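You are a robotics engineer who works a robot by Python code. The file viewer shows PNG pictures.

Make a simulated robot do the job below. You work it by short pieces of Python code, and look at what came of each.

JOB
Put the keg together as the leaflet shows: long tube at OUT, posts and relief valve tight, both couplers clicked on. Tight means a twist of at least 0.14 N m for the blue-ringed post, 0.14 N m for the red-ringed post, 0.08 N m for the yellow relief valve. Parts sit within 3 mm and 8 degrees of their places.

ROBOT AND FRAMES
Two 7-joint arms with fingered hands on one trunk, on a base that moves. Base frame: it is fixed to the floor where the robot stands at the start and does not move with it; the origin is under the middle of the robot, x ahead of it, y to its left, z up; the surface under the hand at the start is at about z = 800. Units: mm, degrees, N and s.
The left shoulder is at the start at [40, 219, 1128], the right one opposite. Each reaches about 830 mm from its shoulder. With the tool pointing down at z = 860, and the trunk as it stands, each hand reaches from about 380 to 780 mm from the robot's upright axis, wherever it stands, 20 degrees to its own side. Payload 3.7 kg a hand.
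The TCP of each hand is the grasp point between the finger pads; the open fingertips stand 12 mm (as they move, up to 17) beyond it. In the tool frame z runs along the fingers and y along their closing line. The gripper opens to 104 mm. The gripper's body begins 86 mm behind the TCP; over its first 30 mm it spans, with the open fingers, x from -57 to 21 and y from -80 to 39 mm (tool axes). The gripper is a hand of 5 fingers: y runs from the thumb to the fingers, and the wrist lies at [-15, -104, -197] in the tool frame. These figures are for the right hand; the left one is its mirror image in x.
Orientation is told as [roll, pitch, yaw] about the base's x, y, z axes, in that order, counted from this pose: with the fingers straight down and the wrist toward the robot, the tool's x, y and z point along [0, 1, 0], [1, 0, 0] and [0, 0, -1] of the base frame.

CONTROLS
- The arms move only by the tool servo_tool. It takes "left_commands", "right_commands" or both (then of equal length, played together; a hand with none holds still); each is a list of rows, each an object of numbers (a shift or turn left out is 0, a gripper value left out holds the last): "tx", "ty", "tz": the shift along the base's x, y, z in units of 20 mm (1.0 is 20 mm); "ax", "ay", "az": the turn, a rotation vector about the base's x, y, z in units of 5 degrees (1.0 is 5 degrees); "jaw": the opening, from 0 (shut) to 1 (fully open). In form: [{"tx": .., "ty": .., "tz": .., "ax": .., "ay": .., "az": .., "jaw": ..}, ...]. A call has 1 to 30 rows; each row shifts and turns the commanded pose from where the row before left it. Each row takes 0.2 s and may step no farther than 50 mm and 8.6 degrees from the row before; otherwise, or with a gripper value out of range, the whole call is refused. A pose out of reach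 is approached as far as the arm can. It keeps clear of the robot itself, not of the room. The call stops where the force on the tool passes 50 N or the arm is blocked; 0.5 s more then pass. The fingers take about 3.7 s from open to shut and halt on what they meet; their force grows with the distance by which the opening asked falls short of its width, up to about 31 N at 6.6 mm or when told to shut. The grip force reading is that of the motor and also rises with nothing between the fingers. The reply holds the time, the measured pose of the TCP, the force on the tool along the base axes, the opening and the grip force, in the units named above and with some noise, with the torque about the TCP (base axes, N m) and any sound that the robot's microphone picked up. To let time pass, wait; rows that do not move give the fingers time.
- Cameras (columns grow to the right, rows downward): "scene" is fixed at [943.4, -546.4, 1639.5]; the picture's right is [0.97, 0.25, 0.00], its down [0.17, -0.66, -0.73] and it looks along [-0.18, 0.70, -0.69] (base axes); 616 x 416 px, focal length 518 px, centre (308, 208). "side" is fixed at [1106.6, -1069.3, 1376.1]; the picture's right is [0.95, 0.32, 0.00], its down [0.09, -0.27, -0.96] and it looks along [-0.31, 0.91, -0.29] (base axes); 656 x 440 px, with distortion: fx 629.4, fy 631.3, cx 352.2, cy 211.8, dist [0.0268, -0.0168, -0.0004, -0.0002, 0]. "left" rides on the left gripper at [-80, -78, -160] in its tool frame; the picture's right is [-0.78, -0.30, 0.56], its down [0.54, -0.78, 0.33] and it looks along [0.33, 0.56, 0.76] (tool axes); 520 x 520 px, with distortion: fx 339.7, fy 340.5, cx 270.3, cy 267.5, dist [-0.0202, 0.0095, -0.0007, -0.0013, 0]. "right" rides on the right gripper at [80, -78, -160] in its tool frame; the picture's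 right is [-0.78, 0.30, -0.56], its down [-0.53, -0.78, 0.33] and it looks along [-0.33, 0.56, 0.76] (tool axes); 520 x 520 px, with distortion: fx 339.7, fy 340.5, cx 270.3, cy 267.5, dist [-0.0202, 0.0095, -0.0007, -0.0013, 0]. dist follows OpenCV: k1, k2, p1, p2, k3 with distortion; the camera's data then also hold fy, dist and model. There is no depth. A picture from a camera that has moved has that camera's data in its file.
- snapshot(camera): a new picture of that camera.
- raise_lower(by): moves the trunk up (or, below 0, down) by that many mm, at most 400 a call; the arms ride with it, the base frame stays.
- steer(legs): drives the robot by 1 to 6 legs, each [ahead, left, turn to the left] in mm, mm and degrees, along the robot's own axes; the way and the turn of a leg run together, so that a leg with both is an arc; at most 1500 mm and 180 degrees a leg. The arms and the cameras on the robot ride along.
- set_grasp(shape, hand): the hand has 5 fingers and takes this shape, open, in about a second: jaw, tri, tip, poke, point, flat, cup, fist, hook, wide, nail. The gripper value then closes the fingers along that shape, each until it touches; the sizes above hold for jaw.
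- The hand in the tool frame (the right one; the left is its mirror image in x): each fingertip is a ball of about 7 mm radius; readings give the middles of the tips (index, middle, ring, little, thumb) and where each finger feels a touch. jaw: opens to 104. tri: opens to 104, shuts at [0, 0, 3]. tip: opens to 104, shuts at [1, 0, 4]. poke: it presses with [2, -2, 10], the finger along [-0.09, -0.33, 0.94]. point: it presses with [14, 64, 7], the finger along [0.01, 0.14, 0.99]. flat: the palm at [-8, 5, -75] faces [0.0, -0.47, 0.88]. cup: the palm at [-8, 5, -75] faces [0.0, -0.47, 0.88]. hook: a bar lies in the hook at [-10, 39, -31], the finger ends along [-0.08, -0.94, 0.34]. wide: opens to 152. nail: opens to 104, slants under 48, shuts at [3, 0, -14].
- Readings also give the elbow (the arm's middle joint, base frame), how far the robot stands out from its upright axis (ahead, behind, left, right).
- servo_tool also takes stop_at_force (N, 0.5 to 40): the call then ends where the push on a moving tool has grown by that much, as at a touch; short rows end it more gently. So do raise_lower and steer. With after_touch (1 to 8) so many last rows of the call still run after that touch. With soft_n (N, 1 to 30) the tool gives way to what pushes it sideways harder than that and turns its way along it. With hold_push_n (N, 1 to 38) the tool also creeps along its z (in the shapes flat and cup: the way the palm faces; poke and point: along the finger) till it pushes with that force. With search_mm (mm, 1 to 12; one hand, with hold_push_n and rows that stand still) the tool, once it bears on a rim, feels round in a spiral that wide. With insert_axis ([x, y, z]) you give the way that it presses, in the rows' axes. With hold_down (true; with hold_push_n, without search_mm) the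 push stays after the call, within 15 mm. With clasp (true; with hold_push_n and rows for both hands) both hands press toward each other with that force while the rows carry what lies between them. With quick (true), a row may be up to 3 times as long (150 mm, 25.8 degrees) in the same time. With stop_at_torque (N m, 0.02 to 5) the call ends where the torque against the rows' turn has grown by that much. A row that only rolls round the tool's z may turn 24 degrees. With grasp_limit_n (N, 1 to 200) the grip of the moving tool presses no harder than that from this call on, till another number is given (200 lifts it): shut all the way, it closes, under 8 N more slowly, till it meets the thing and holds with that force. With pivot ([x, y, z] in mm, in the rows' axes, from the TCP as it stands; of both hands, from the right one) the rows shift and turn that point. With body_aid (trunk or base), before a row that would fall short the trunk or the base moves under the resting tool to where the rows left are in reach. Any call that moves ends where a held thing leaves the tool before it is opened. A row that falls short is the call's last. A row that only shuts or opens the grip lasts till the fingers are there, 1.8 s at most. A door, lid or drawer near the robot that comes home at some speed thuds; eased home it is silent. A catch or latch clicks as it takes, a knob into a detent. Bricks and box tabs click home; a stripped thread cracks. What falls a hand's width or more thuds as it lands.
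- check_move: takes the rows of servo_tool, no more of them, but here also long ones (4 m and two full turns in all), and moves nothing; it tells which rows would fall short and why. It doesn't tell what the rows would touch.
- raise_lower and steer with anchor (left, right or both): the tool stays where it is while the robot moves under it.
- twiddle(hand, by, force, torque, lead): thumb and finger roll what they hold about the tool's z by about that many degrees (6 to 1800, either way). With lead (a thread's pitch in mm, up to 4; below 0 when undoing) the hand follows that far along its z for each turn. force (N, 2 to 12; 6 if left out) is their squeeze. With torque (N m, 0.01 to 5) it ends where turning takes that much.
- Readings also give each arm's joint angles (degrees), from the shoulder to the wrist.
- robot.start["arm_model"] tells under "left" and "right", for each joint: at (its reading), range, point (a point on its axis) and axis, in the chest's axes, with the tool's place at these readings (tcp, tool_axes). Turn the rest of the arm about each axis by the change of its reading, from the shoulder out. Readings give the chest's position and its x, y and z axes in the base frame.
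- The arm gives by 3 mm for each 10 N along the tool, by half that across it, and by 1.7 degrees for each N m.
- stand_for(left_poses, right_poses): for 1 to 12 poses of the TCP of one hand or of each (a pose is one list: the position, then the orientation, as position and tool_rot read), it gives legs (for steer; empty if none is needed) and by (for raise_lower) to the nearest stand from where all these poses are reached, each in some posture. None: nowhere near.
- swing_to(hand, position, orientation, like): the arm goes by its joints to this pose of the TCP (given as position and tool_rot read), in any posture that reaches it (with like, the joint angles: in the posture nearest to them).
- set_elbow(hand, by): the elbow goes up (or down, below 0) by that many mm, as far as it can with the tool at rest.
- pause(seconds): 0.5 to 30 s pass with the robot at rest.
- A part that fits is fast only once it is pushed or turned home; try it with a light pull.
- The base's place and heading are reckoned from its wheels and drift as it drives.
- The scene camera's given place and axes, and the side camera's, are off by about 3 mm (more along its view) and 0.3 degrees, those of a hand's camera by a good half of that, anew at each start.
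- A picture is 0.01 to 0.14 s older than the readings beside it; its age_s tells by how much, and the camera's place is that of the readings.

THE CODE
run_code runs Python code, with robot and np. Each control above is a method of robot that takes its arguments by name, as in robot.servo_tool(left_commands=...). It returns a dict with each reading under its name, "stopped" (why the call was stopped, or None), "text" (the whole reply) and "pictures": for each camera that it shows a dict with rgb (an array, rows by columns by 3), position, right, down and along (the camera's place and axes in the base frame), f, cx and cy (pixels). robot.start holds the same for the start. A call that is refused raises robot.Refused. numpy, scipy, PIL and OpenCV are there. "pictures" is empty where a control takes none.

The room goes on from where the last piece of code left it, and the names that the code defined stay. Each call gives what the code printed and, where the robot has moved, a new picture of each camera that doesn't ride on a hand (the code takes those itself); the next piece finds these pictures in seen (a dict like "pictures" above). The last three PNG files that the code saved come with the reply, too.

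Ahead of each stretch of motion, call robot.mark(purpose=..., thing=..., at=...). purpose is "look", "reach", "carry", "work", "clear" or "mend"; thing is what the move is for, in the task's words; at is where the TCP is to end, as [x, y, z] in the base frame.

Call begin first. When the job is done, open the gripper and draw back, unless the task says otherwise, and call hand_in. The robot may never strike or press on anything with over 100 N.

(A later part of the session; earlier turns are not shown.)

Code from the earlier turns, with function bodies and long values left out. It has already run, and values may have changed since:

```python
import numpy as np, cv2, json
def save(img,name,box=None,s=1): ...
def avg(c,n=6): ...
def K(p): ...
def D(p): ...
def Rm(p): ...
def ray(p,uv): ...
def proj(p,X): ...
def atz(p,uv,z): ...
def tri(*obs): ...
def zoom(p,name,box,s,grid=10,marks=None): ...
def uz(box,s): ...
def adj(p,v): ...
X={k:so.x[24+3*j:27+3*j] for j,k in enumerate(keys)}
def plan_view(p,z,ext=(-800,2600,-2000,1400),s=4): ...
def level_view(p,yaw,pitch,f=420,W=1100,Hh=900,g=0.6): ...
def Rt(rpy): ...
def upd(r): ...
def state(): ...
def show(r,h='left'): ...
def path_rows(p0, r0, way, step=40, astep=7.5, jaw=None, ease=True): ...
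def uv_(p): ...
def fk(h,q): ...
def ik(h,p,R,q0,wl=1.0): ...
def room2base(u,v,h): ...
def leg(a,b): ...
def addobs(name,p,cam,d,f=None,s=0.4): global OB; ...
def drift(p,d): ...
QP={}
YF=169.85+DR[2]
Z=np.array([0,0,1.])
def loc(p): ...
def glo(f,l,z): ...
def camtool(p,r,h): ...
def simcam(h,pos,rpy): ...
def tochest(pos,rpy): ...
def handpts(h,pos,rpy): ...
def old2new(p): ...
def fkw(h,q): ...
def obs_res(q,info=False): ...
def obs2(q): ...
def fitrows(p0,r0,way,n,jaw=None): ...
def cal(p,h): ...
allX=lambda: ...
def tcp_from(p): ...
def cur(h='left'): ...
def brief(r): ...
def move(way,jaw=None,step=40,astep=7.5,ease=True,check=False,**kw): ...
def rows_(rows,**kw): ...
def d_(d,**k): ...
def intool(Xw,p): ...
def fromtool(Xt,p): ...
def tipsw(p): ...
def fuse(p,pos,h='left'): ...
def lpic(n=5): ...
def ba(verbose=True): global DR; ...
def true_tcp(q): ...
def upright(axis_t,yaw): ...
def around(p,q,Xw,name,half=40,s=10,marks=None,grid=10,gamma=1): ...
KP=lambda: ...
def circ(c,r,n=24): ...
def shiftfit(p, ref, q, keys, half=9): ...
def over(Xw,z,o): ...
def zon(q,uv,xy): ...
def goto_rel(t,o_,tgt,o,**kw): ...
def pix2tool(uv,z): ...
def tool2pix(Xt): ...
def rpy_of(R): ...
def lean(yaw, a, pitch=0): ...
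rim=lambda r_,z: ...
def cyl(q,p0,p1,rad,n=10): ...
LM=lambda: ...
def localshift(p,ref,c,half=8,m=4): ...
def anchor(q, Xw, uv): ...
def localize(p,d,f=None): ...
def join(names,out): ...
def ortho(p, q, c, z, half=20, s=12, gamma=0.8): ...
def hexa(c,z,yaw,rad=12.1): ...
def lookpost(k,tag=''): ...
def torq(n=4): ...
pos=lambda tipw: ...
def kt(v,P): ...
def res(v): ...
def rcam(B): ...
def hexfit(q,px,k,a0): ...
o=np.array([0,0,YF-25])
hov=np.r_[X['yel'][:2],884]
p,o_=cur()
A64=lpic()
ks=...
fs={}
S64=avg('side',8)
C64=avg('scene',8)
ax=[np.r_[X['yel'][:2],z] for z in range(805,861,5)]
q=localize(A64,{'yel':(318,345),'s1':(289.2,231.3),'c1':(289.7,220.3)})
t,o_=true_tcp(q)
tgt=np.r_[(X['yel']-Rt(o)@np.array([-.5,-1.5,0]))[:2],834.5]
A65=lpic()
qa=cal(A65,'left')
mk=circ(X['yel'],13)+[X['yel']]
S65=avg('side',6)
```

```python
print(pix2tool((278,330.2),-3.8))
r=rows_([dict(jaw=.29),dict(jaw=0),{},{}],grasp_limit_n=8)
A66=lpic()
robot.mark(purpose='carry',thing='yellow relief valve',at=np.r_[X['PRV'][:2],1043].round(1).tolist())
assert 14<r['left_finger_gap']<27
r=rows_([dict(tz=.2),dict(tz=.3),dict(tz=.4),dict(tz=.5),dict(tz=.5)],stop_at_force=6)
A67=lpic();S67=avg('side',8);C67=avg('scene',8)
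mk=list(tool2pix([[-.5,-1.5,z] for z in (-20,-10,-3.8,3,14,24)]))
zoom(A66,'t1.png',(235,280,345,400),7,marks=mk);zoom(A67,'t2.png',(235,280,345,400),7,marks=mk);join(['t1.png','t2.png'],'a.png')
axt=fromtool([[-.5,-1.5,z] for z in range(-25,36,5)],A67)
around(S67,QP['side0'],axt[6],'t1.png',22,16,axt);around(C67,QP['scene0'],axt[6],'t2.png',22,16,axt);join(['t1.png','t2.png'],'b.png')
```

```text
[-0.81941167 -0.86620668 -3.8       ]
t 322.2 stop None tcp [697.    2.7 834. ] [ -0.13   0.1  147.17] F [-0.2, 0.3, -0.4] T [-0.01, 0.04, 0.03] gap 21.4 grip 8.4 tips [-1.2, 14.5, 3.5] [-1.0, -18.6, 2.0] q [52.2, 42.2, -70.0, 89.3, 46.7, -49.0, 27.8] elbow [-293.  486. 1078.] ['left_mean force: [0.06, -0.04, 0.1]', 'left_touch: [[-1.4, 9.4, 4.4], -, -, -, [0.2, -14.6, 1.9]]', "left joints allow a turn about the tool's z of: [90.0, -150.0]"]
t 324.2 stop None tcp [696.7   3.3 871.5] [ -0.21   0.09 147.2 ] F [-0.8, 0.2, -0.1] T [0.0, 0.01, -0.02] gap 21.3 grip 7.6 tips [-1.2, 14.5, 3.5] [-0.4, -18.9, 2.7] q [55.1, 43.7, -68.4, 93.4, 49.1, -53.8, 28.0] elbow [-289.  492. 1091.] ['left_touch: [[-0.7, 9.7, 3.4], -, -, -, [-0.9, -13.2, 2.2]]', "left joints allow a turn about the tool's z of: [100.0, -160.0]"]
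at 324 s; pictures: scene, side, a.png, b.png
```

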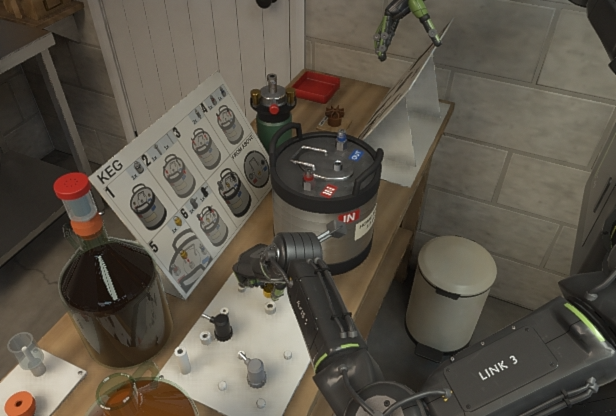

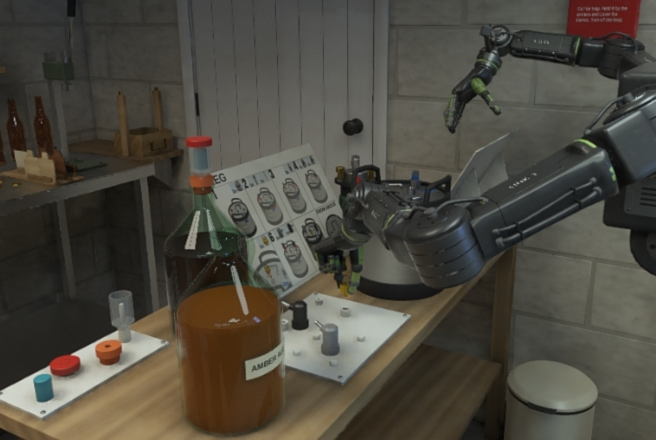

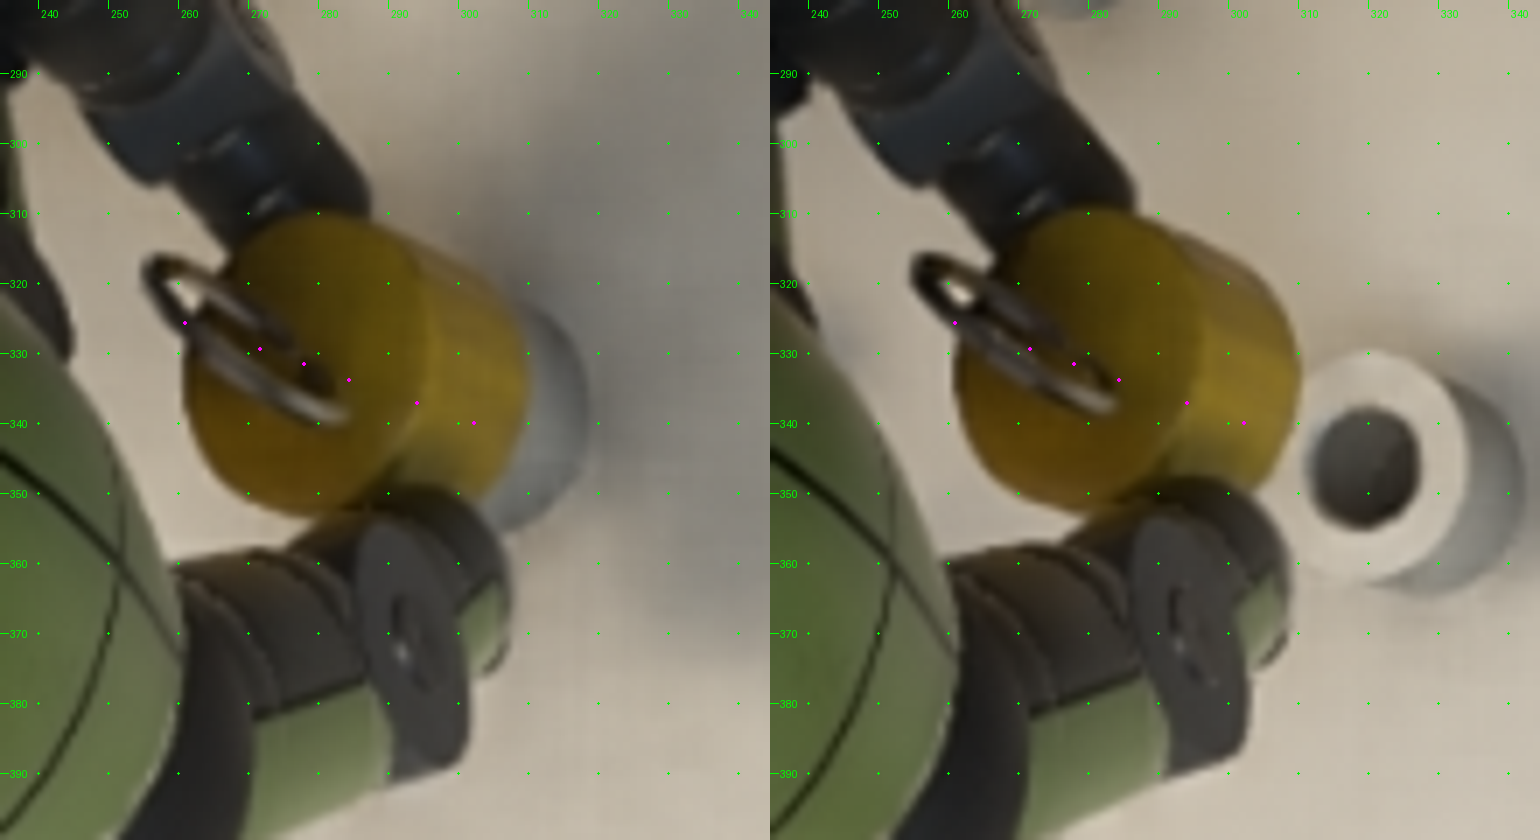

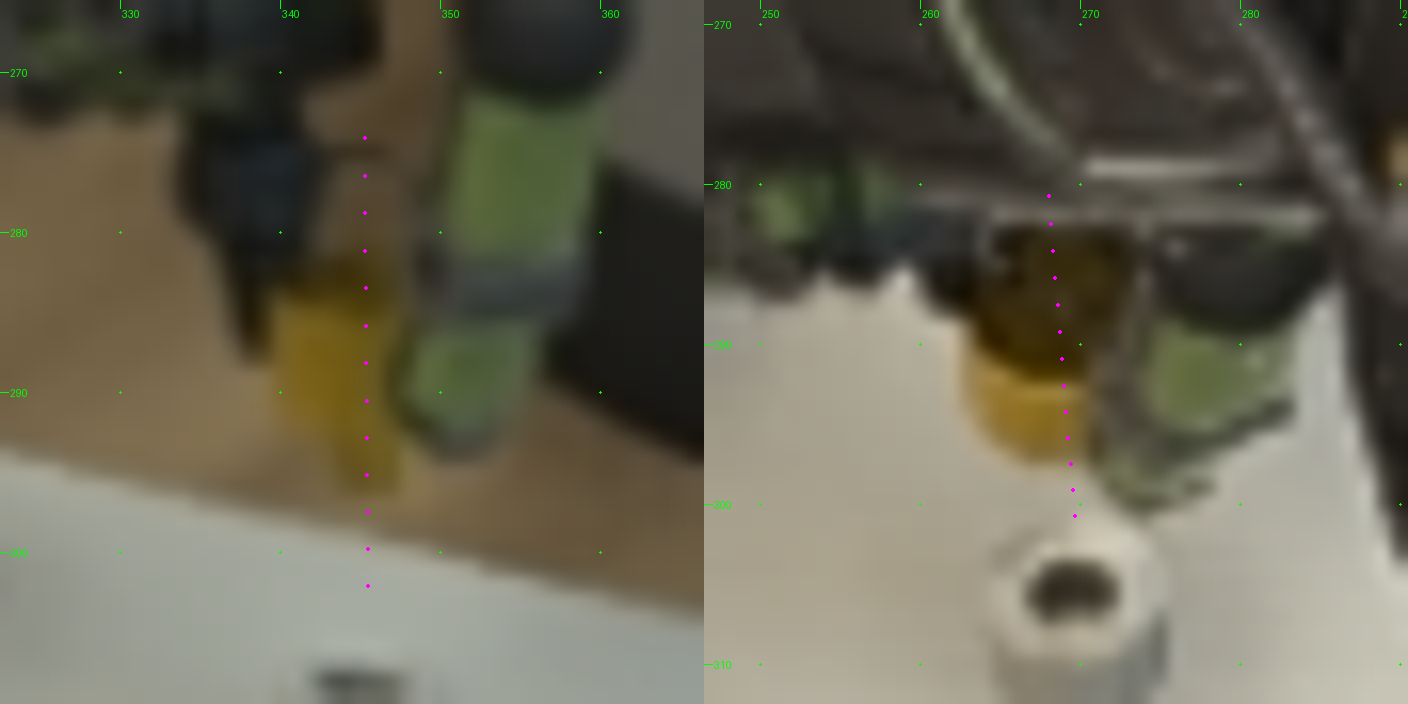

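```python
print(pix2tool((278.2,331.2),-3.8))
GX=np.array([-.7,-1.3,22.5])
hov=over(X['PRV'],1062,o)
p,o_=cur()
r=move([(np.r_[p[:2],1010],o),(glo(2,170,1092),o),(glo(-20,35,1092),o),(hov,o)],step=36,check=True)
A68=lpic();B68=avg('right',6);S68=avg('side',6);qb=rcam(B68);qa=cal(A68,'left')
axt=list(fromtool([[-.7,-1.3,z] for z in (-20,-3.8,13,22.5)],A68))
zoom((255*(A68['rgb']/255.)**.7).astype(np.uint8),'a.png',(200,200,480,460),5,grid=20,marks=list(proj(qa,axt+KP())))
around(B68,qb,X['PRV']+15*Z,'t1.png',30,12,axt+[X['PRV']],gamma=.6)
around(S68,QP['side0'],X['PRV']+15*Z,'t2.png',20,18,axt+[X['PRV']],gamma=.6);join(['t1.png','t2.png'],'b.png')
```

```text
[-0.73314623 -1.44702866 -3.8       ]
aim [ 766.5  218.  1062. ] 13 t 327.2 stop None tcp [ 768.6  218.1 1061.2] [ -0.13   0.19 147.25] F [-0.3, -0.2, 0.6] T [0.01, 0.0, 0.0] gap 20.3 grip 8.1 tips [-1.2, 14.5, 3.5] [-1.3, -19.4, 3.5] q [80.4, 14.0, -71.0, 94.9, 52.1, -84.5, 51.9] elbow [-187.  340. 1178.] ['left_touch: [[0.3, 10.1, 3.7], -, -, -, [-1.5, -12.7, 2.2]]', "left joints allow a turn about the tool's z of: [120.0, -110.0]"]
right shift [0.1 0.2] keg (array([0. , 0.4]), 0.64) (array([1.7, 8. ]), 0.53)
at 327 s; pictures: scene, side, a.png, b.png
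```

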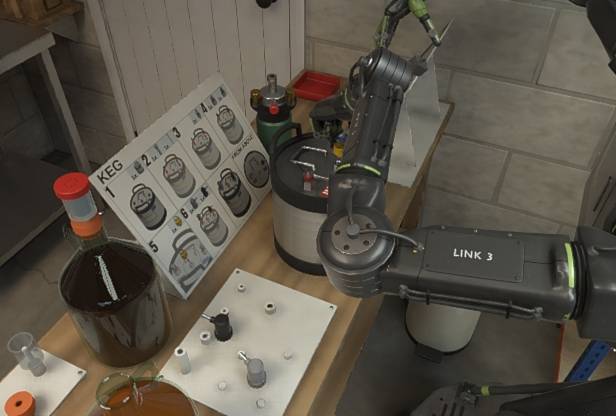

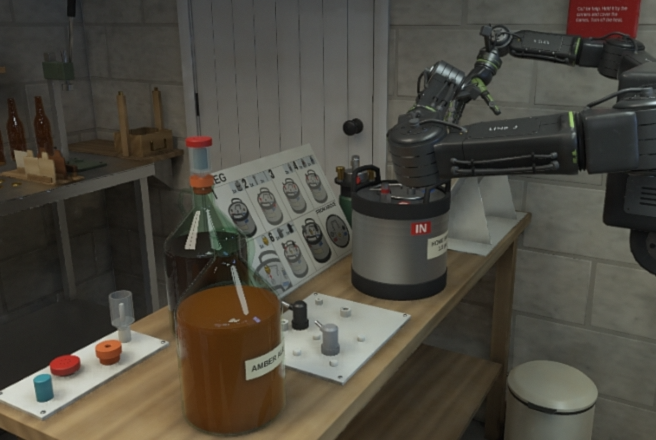

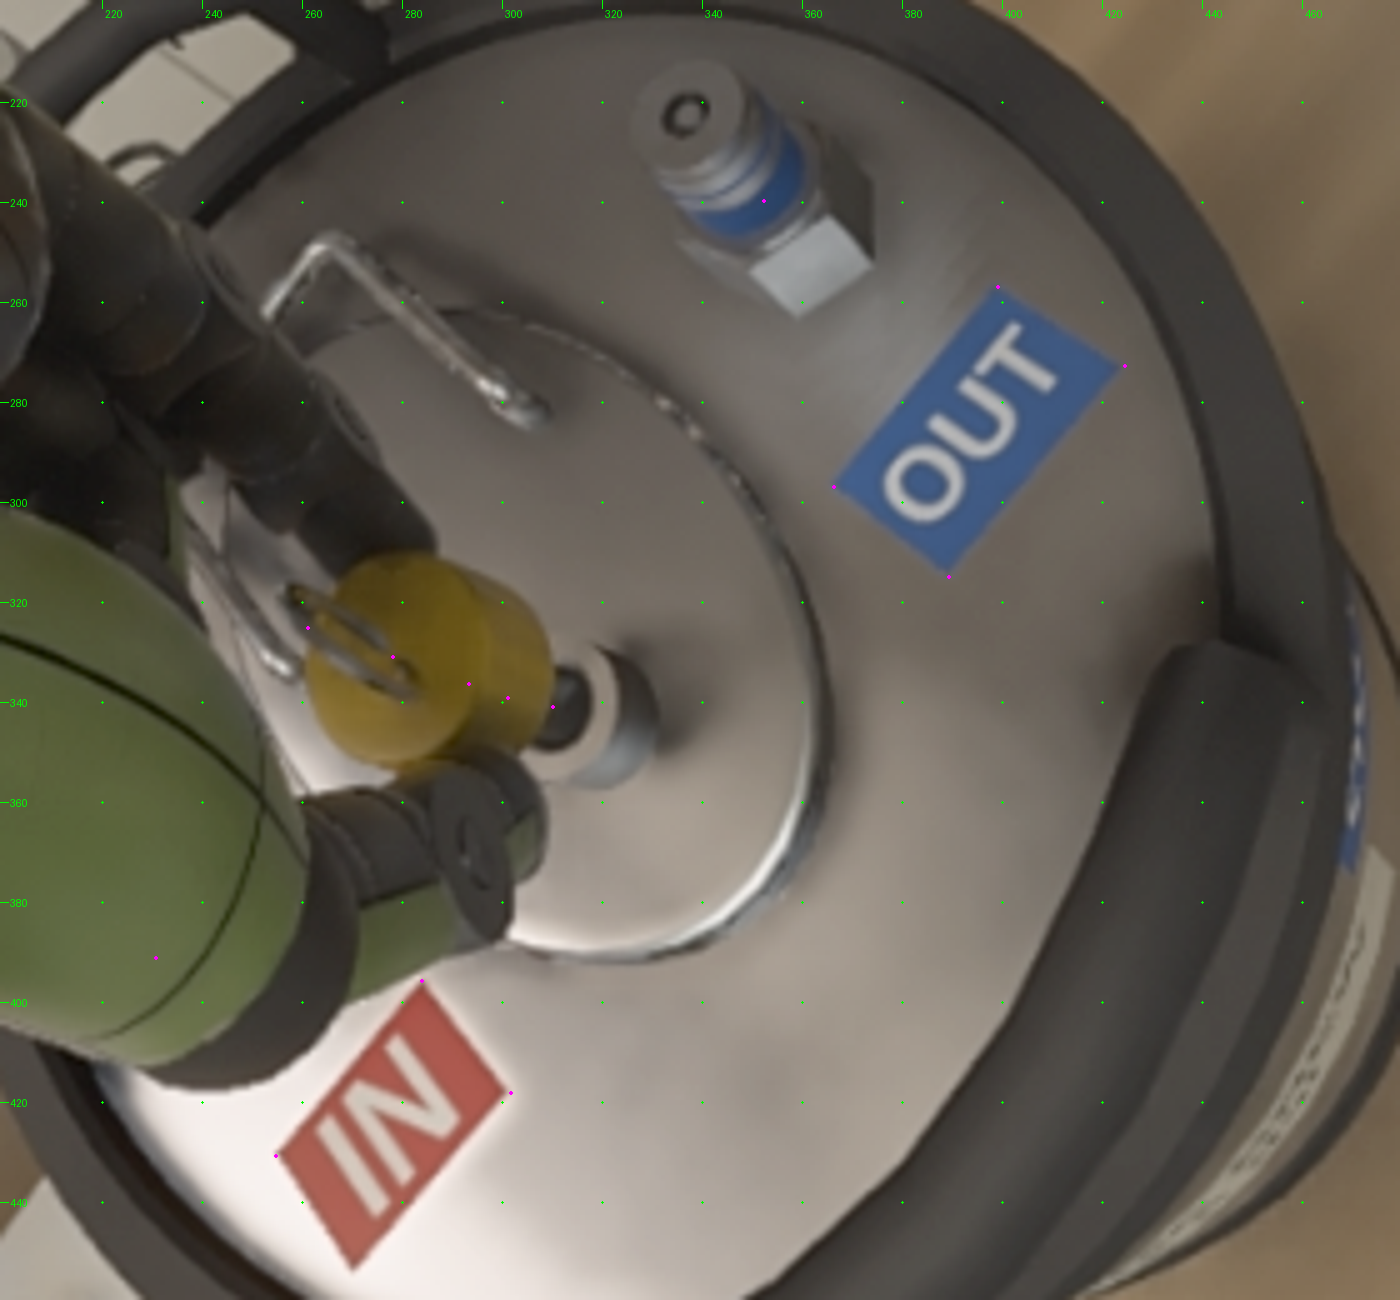

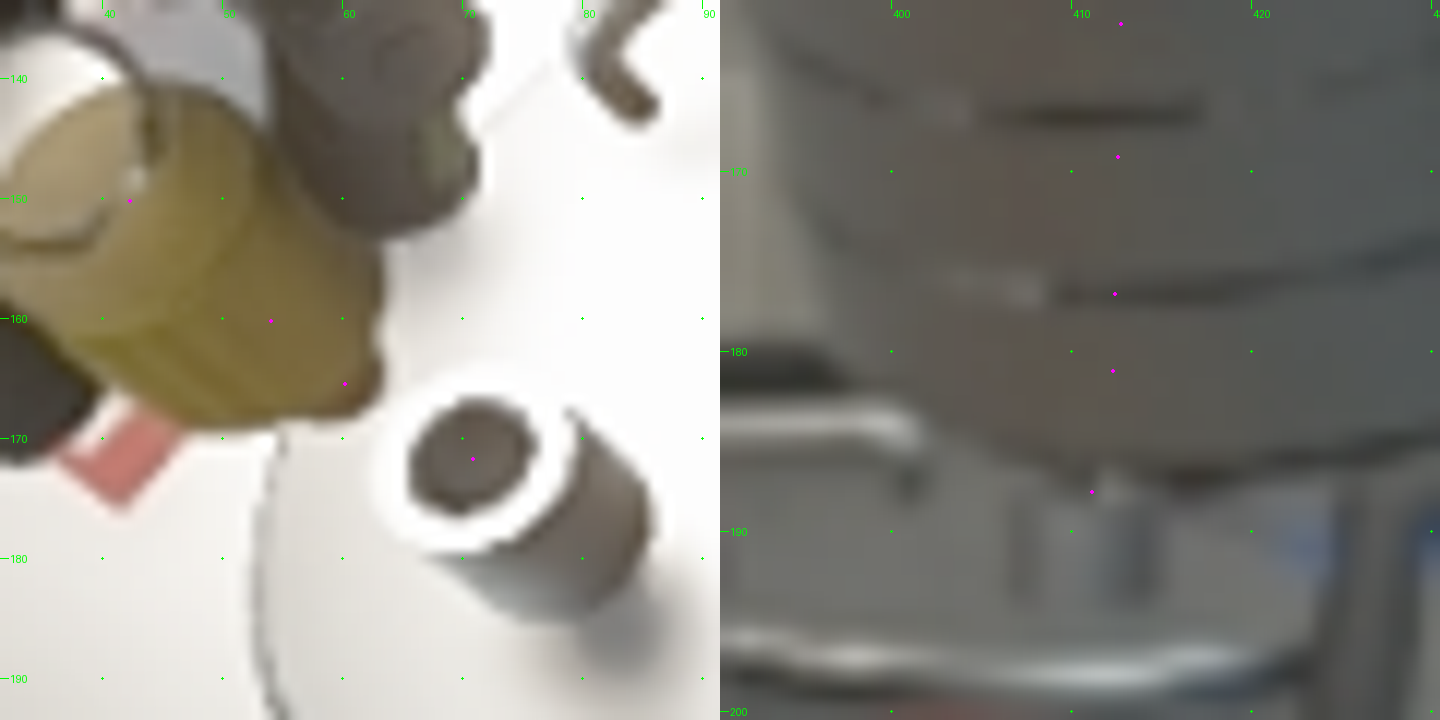

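```python
f=uz((200,200),5)
q68=localize(A68,{'outl':(833,484),'outl2':(947,575),'outl3':(998,287),'outl4':(1123,366),'inl1':(422,980),'inl2':(508,1092),'inl4':(277,1154),'inl3':(352,1273)},f)
t,o_=true_tcp(q68);print(t,o_,cur()[0])
def valve(c,a):
    # c cap top centre, a unit axis pointing down
    a=a/np.linalg.norm(a);u=np.cross(a,[1,0,0]);u/=np.linalg.norm(u);v=np.cross(a,u);an=np.linspace(0,2*np.pi,24,endpoint=False)
    cc=lambda h,r_:list(c+a*h+r_*(np.outer(np.cos(an),u)+np.outer(np.sin(an),v)))
    return cc(0,12)+cc(17,12)+cc(26,4.8)+[c,c-a*10,c-a*19]
c0=t+Rt(o_)@np.array([-.7,-1.4,-3.8]);vv=valve(c0,-Z)
zoom((255*(A68['rgb']/255.)**.6).astype(np.uint8),'t1.png',(248,298,338,368),11,marks=list(proj(q68,vv+circ(X['PRV'],9.5)+circ(X['PRV'],5.7))))
zoom((255*(B68['rgb']/255.)**.6).astype(np.uint8),'t2.png',(18,125,90,190),12,marks=list(proj(qb,vv+circ(X['PRV'],5.7))));join(['t1.png','t2.png'],'a.png')
qq=cal(A65,'left')
zoom((255*(A65['rgb']/255.)**.6).astype(np.uint8),'b.png',(248,298,338,368),11,marks=list(proj(qq,valve(fromtool([-.8,-.9,-3.8],A65),-Z))))
```

```text
loc [ 0.07  0.09 -0.34  0.01  0.    0.01] res 0.3
[ 768.98467081  217.65186125 1061.42455066] [ -0.12523958   0.19071795 147.25474399] [ 768.64778853  218.13765338 1061.1721944 ]
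at 327 s; pictures: a.png, b.png
```

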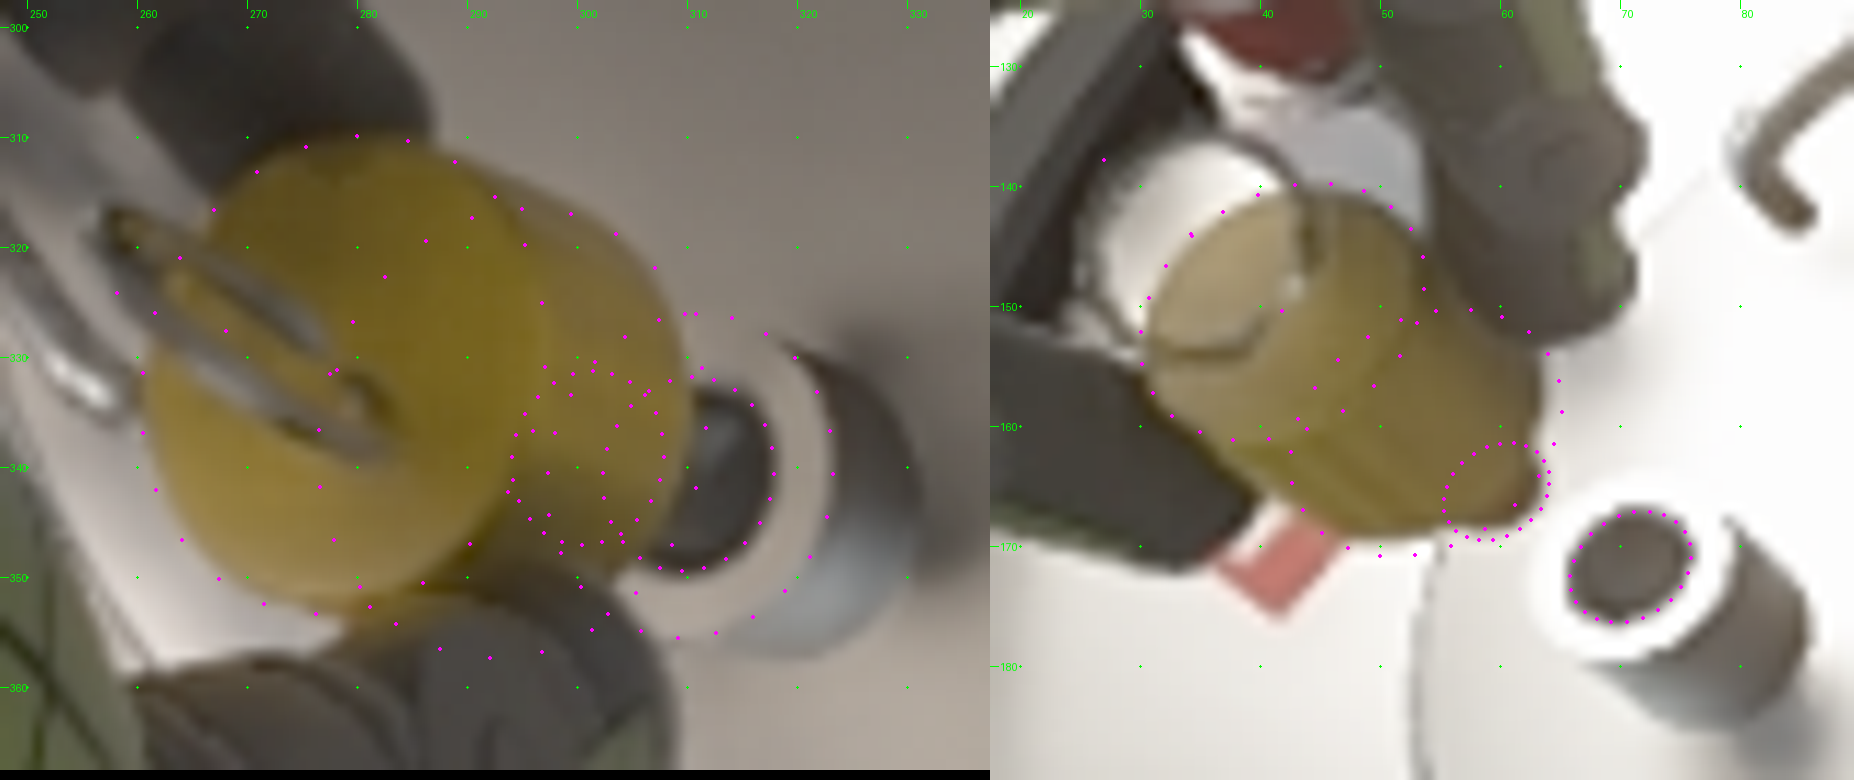

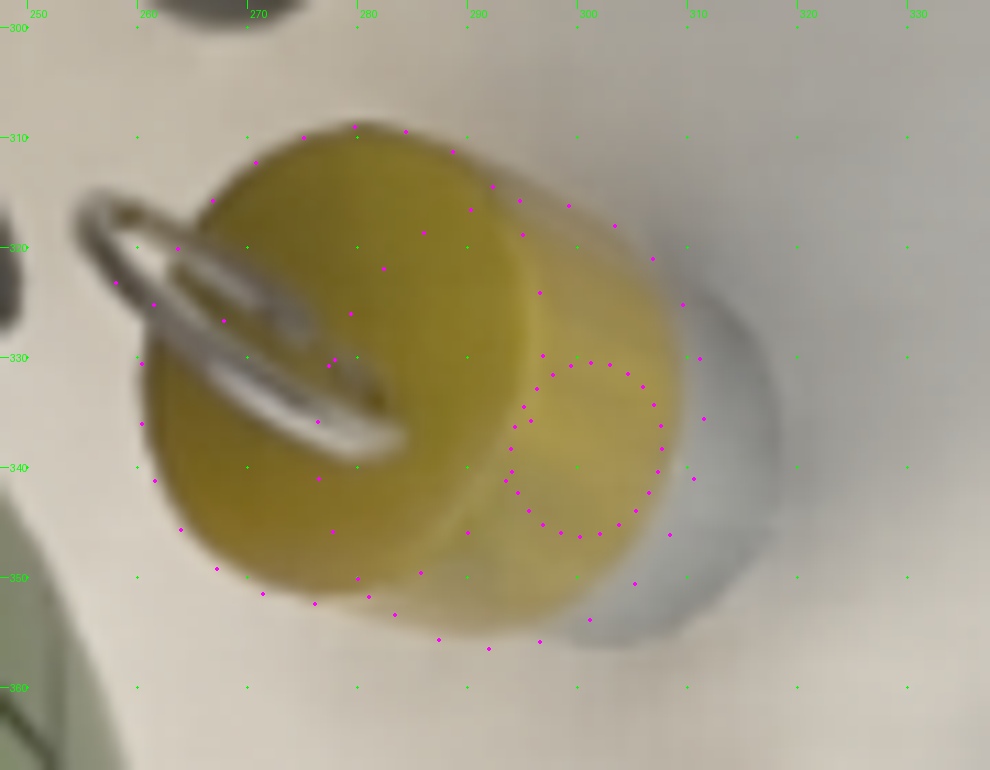

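```python
GX=np.array([-1.0,-1.4,21.3])
tgt=over(X['PRV'],1050,o);print(tgt-t)
r=goto_rel(t,o_,tgt,o,step=5,extra=[dict(tz=-.1)]*8,stop_at_force=2.5)
A69=lpic();B69=avg('right',6);qb=rcam(B69);qa=cal(A69,'left')
def valve(c,a=-Z):
    a=a/np.linalg.norm(a);u=np.cross(a,[1,0,0]);u/=np.linalg.norm(u);v=np.cross(a,u);an=np.linspace(0,2*np.pi,24,endpoint=False)
    cc=lambda h,r_:list(c+a*h+r_*(np.outer(np.cos(an),u)+np.outer(np.sin(an),v)))
    return cc(0,11.6)+cc(15.5,11.6)+[c]
def lookv(A,B,qb,z):
    vv=valve(np.r_[X['PRV'][:2],z])
    zoom((255*(A['rgb']/255.)**.6).astype(np.uint8),'t1.png',(243,288,338,378),9,marks=list(proj(cal(A,'left'),vv+circ(X['PRV'],9.5))))
    zoom((255*(B['rgb']/255.)**.6).astype(np.uint8),'t2.png',(25,130,95,197),12,marks=list(proj(qb,vv)));join(['t1.png','t2.png'],'a.png')
print(tcp_from(A69))
lookv(A69,B69,qb,tcp_from(A69)[0][2]+3.8)
```

```text
[ -2.73871612   0.19120049 -11.42455066]
t 329.5 stop stopped in row 9 (left hand): the force on the tool changed by as much as was asked; the commanded pose now lies on the row's line, as far along as the tool got tcp [ 764.6  218.1 1043.8] [  0.13  -0.06 146.64] F [1.9, -0.5, -0.2] T [-0.03, -0.03, 0.0] gap 20.4 grip 8.8 tips [-1.2, 14.5, 3.5] [0.5, -19.4, 3.1] q [78.6, 14.1, -72.1, 94.3, 50.3, -82.5, 51.1] elbow [-189.  342. 1169.] ['left_touch: [[0.4, 9.6, 4.3], -, -, -, [-0.9, -14.2, 3.5]]', "left joints allow a turn about the tool's z of: [110.0, -110.0]", "stopped in row 9 (left hand): the force on the tool changed by as much as was asked; the commanded pose now lies on the row's line, as far along as the tool got"]
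right shift [ 0.2  -0.05] keg (array([0.2, 0. ]), 0.71) (array([-6.4, -2.7]), 0.7)
(array([ 764.16385564,  218.18592583, 1043.77853341]), array([  0.12795649,  -0.0572417 , 146.63514473]))
at 330 s; pictures: scene, side, a.png
```

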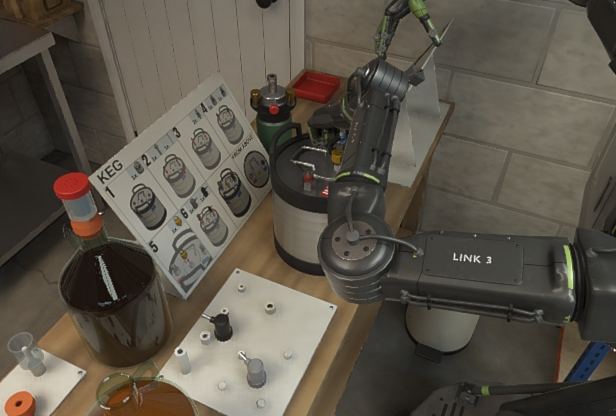

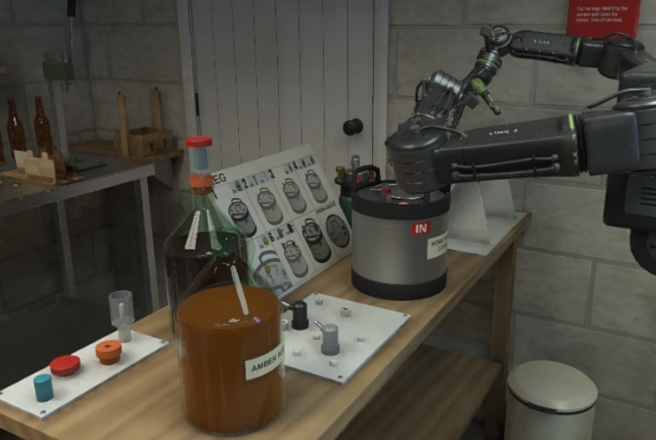

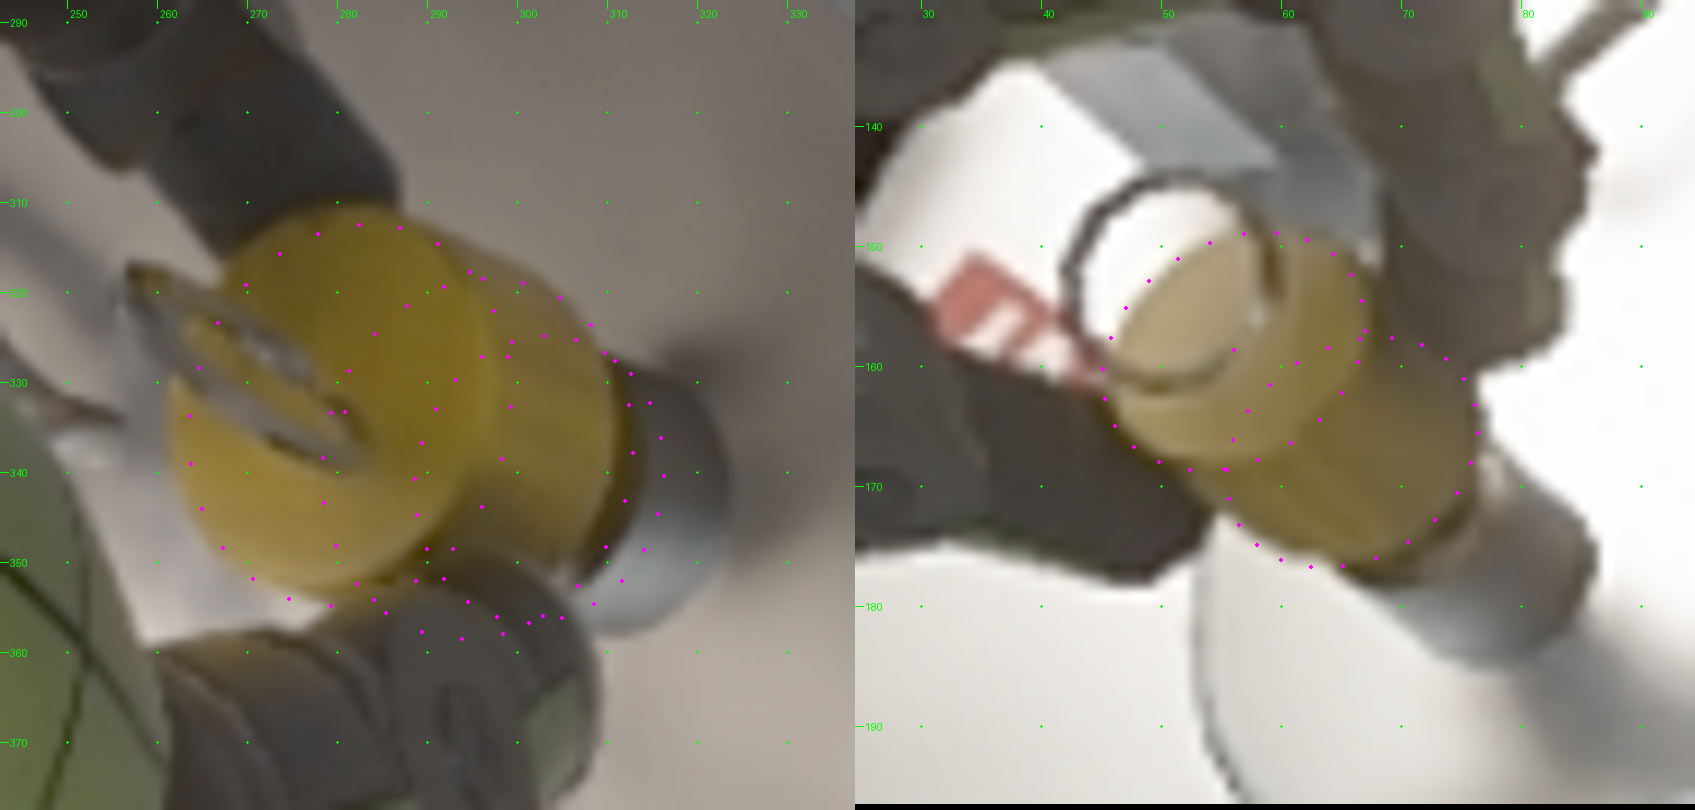

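```python
def labfit(A,show=None):
    # locate the label corners by fitting their edges, then localize the left camera
    q0=cal(A,'left');img=A['rgb'].astype(np.float32)+8
    from scipy.ndimage import map_coordinates
    out={}
    for ks,ch in((['outl','outl2','outl4','outl3'],2),(['inl1','inl2','inl3','inl4'],0)):
        P=proj(q0,[X[k] for k in ks]);c=P.mean(0)
        m=(img[...,2]-img[...,0]) if ch==2 else (img[...,0]-img[...,1]*1.12)
        L=[]
        for i in range(4):
            a,b=P[i],P[(i+1)%4];n=np.array([(b-a)[1],-(b-a)[0]]);n/=np.linalg.norm(n);n*=np.sign(n@(a-c));pts=[]
            for k in np.linspace(.15,.85,15):
                s=np.arange(-5,5.01,.25);xy=a+(b-a)*k+s[:,None]*n
                if xy.min()<1 or xy.max()>518: continue
                v=map_coordinates(m,[xy[:,1],xy[:,0]],order=1);lo=v[-4:].mean();hi=v.max()
                if hi-lo<18: continue
                j=np.where(v>(lo+hi)/2)[0][-1]
                if j<len(s)-2: pts.append(xy[j])
            if len(pts)>=9:
                vx,vy,x0,y0=cv2.fitLine(np.float32(pts),cv2.DIST_HUBER,0,.01,.01).ravel();L.append(np.cross([x0,y0,1],[x0+vx,y0+vy,1]))
            else: L.append(None)
        for i in range(4):
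            if L[i] is not None and L[i-1] is not None:
                h=np.cross(L[i],L[i-1]);out[ks[i]]=h[:2]/h[2]
    print({k:(v-proj(q0,X[k])).round(1).tolist() for k,v in out.items()})
    return out
for A in (A68,A69):
    q=localize(A,labfit(A));t,o_=true_tcp(q);print(t,o_,'PRV in tool',((X['PRV']-t)@Rt(o_)).round(1))
```

```text
{'outl': [-0.3, -0.4], 'outl2': [-0.4, -0.7], 'outl4': [-1.1, 0.1], 'outl3': [-0.5, -0.2], 'inl1': [-0.0, 0.1], 'inl2': [-0.9, -0.2], 'inl3': [0.3, -0.9], 'inl4': [0.2, -0.8]}
loc [ 0.11  0.04 -0.66  0.01 -0.   -0.02] res 0.7
[ 769.19768652  217.71396489 1061.6705255 ] [ -0.116232     0.19867169 147.23323744] PRV in tool [ 0.6  1.3 38.1]
{'outl': [-1.5, -0.9], 'outl2': [-1.8, -1.0], 'outl4': [-2.5, -0.1], 'outl3': [-1.8, -0.5], 'inl1': [-1.1, -0.4], 'inl2': [-2.1, -0.9], 'inl3': [-0.7, -1.7], 'inl4': [-0.9, -1.5]}
loc [ 0.71  0.22 -0.94  0.02 -0.02 -0.01] res 0.7
[ 765.40394164  218.30097545 1043.97967673] [  0.12154305  -0.02880367 146.63245854] PRV in tool [-1.1 -2.4 20.4]
at 330 s; pictures: none, as the robot has not moved
```

```python
d=Rt(o)@np.array([-.1,-1.1,0])
r=rows_([d_(d),{},{},{},{},{}],hold_push_n=3)
A70=lpic();B70=avg('right',6);qb=rcam(B70)
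q=localize(A70,labfit(A70));t,o_=true_tcp(q);print(t,o_,'PRV in tool',((X['PRV']-t)@Rt(o_)).round(1))
def lookv(A,q,B,qb,z):
    vv=valve(np.r_[X['PRV'][:2],z])
    zoom((255*(A['rgb']/255.)**.6).astype(np.uint8),'t1.png',(243,288,338,378),9,marks=list(proj(q,vv+circ(X['PRV'],9.5))))
    zoom((255*(B['rgb']/255.)**.6).astype(np.uint8),'t2.png',(25,130,95,197),12,marks=list(proj(qb,vv)));join(['t1.png','t2.png'],'a.png')
lookv(A70,q,B70,qb,t[2]+3.8)
```

```text
t 331.0 stop None tcp [ 765.5  217.7 1039. ] [  0.24  -0.25 146.61] F [1.9, 1.0, 0.9] T [0.01, -0.03, 0.01] gap 20.4 grip 7.8 tips [-1.2, 14.5, 3.5] [0.5, -19.4, 3.1] q [77.9, 14.4, -72.4, 94.7, 49.7, -82.0, 51.4] elbow [-191.  344. 1163.] ['left_mean force: [0.51, -0.04, 0.39]', 'left_touch: [[0.0, 10.3, 3.9], -, -, -, [-0.3, -14.4, 3.2]]', "left joints allow a turn about the tool's z of: [110.0, -110.0]"]
right shift [0.1 0. ] keg (array([ 0.3, -0.1]), 0.69) (array([-3.6, -0.2]), 0.69)
{'outl': [-1.1, -0.2], 'outl2': [-1.4, -0.4], 'outl4': [-1.7, 0.6], 'outl3': [-1.3, 0.1], 'inl1': [-0.4, 1.4], 'inl2': [-2.0, 0.4], 'inl3': [-0.9, -0.3], 'inl4': [-1.4, -0.7]}
loc [ 0.68 -0.1  -0.18 -0.   -0.02 -0.  ] res 1.4
[ 766.4721835   218.0270787  1038.69855004] [  0.22967688  -0.23870524 146.60017362] PRV in tool [-0.8 -1.4 15.1]
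at 331 s; pictures: scene, side, a.png
```

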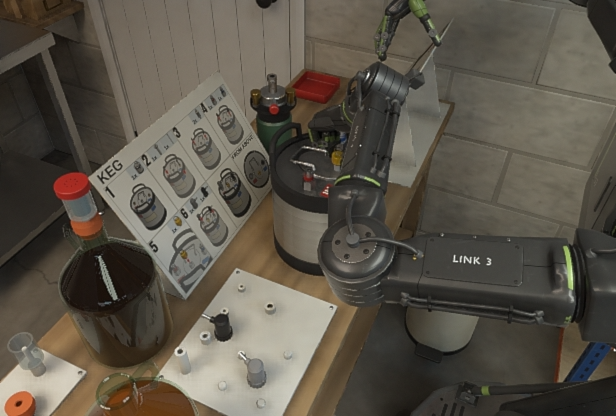

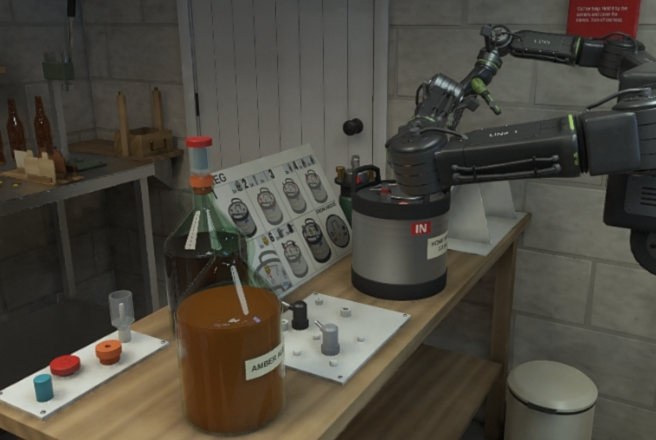

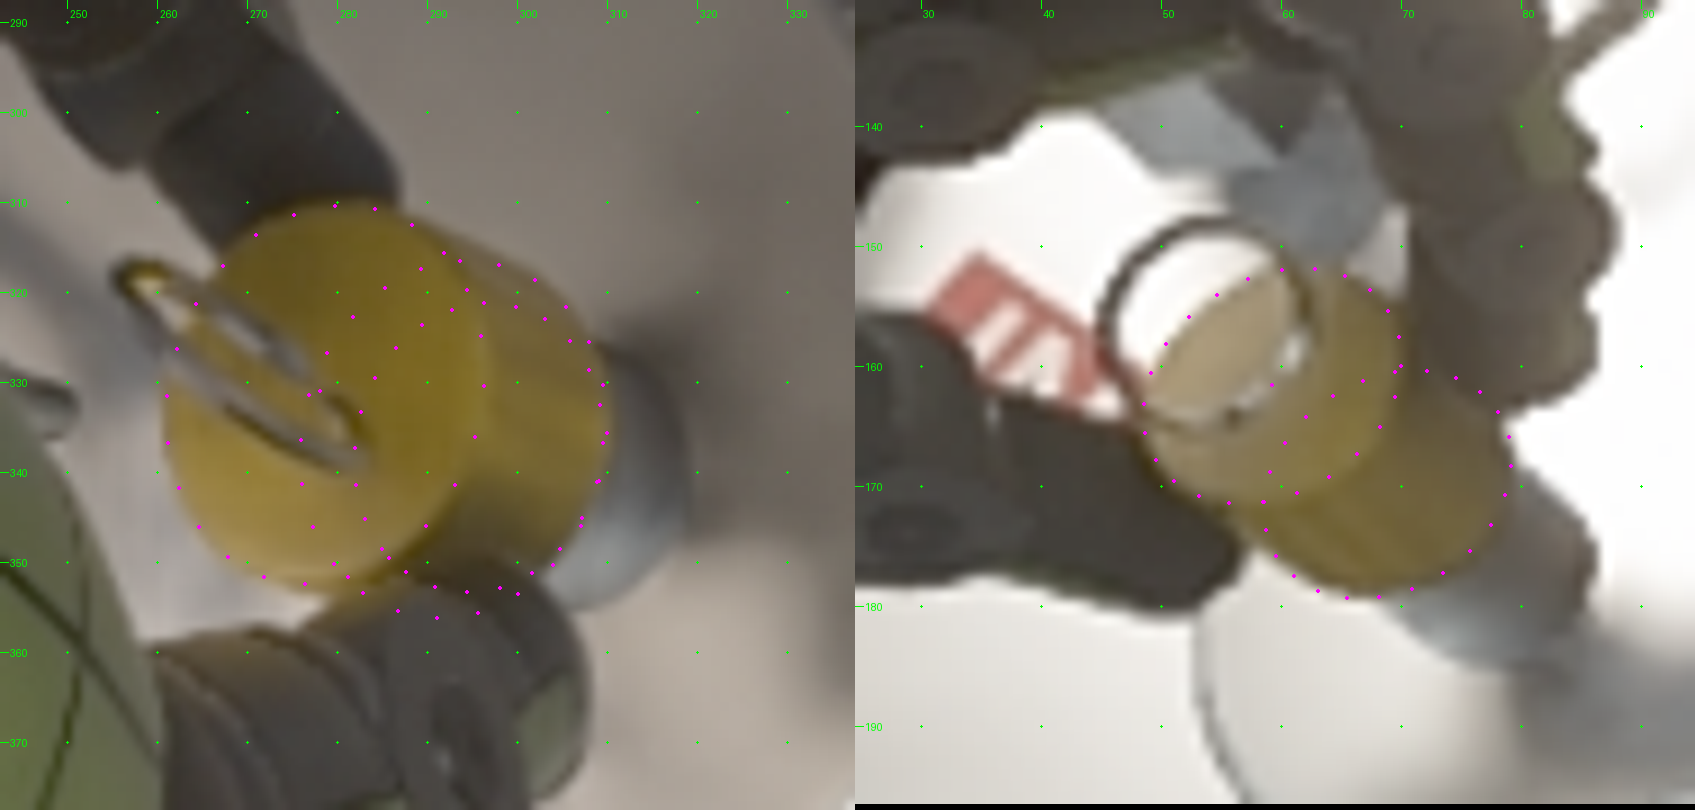

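```python
robot.mark(purpose='work',thing='yellow relief valve',at=over(X['PRV'],1035.5,o).round(1).tolist())
r=rows_([{}]*4,hold_push_n=3)
A71=lpic();B71=avg('right',6);qb=rcam(B71)
q=localize(A71,labfit(A71));t,o_=true_tcp(q);print(t,o_,'PRV in tool',((X['PRV']-t)@Rt(o_)).round(1))
lookv(A71,q,B71,qb,t[2]+3.8)
import shutil;shutil.move('a.png','b.png')
r=upd(robot.twiddle(hand='left',by=360,force=7,lead=1.5));brief(r)
A72=lpic();B72=avg('right',6);qb=rcam(B72)
q=localize(A72,labfit(A72));t,o_=true_tcp(q);print(t,o_,'PRV in tool',((X['PRV']-t)@Rt(o_)).round(1))
lookv(A72,q,B72,qb,1040.5)
```

```text
t 332.2 stop None tcp [ 765.5  217.6 1038.6] [  0.24  -0.22 146.65] F [3.0, 0.8, 3.7] T [0.0, -0.01, -0.03] gap 19.9 grip 8.1 tips [-1.2, 14.5, 3.5] [0.5, -19.4, 3.1] q [77.8, 14.5, -72.3, 94.7, 49.6, -82.0, 51.3] elbow [-192.  344. 1164.] ['left_mean force: [1.89, 1.11, 2.34]', 'left_touch: [[-0.1, 10.6, 4.2], -, -, -, [-0.6, -14.3, 3.0]]', "left joints allow a turn about the tool's z of: [110.0, -110.0]"]
right shift [0.1  0.05] keg (array([ 0.3, -0.1]), 0.7) (array([-3.6, -0.1]), 0.69)
{'outl': [-1.2, -0.1], 'outl2': [-1.1, -0.5], 'outl4': [-1.5, 0.4], 'outl3': [-1.3, 0.0], 'inl1': [-0.3, 1.9], 'inl2': [-1.8, 0.4], 'inl3': [-1.0, -0.2], 'inl4': [-1.4, -0.8]}
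loc [ 0.65 -0.08 -0.07 -0.   -0.02 -0.01] res 1.8
[ 766.3170113   217.88825323 1038.26272961] [  0.23460481  -0.21339192 146.64040735] PRV in tool [-1.  -1.4 14.7]
t 354.7 stop None tcp [ 765.1  217.  1035.7] [  0.18  -0.1  146.71] F [-0.3, 0.0, -0.6] T [0.0, -0.01, -0.03] gap 29.1 grip 0.0 tips [-1.1, 19.9, 3.9] [-0.7, -23.2, 2.6] q [77.6, 14.5, -72.5, 94.8, 49.3, -81.8, 51.5] elbow [-191.  347. 1160.] ['fingers rolled: 361.0', 'strokes: 11']
right shift [0.1 0. ] keg (array([0.2, 0. ]), 0.6) (array([-3.6,  1.3]), 0.67)
{'outl': [-0.8, -1.5], 'outl2': [-1.0, -1.7], 'outl4': [-1.3, -0.7], 'outl3': [-0.8, -1.2], 'inl1': [4.8, 8.1], 'inl2': [-1.3, -0.9], 'inl3': [-0.7, -1.2], 'inl4': [-2.2, -3.7]}
loc [ 0.37  0.24 -0.03 -0.02  0.   -0.11] res 8.4
[ 765.4666811   217.76764439 1035.63585847] [  0.23831883  -0.07780974 146.61844168] PRV in tool [-1.6 -2.  12.1]
at 355 s; pictures: scene, side, b.png, a.png
```

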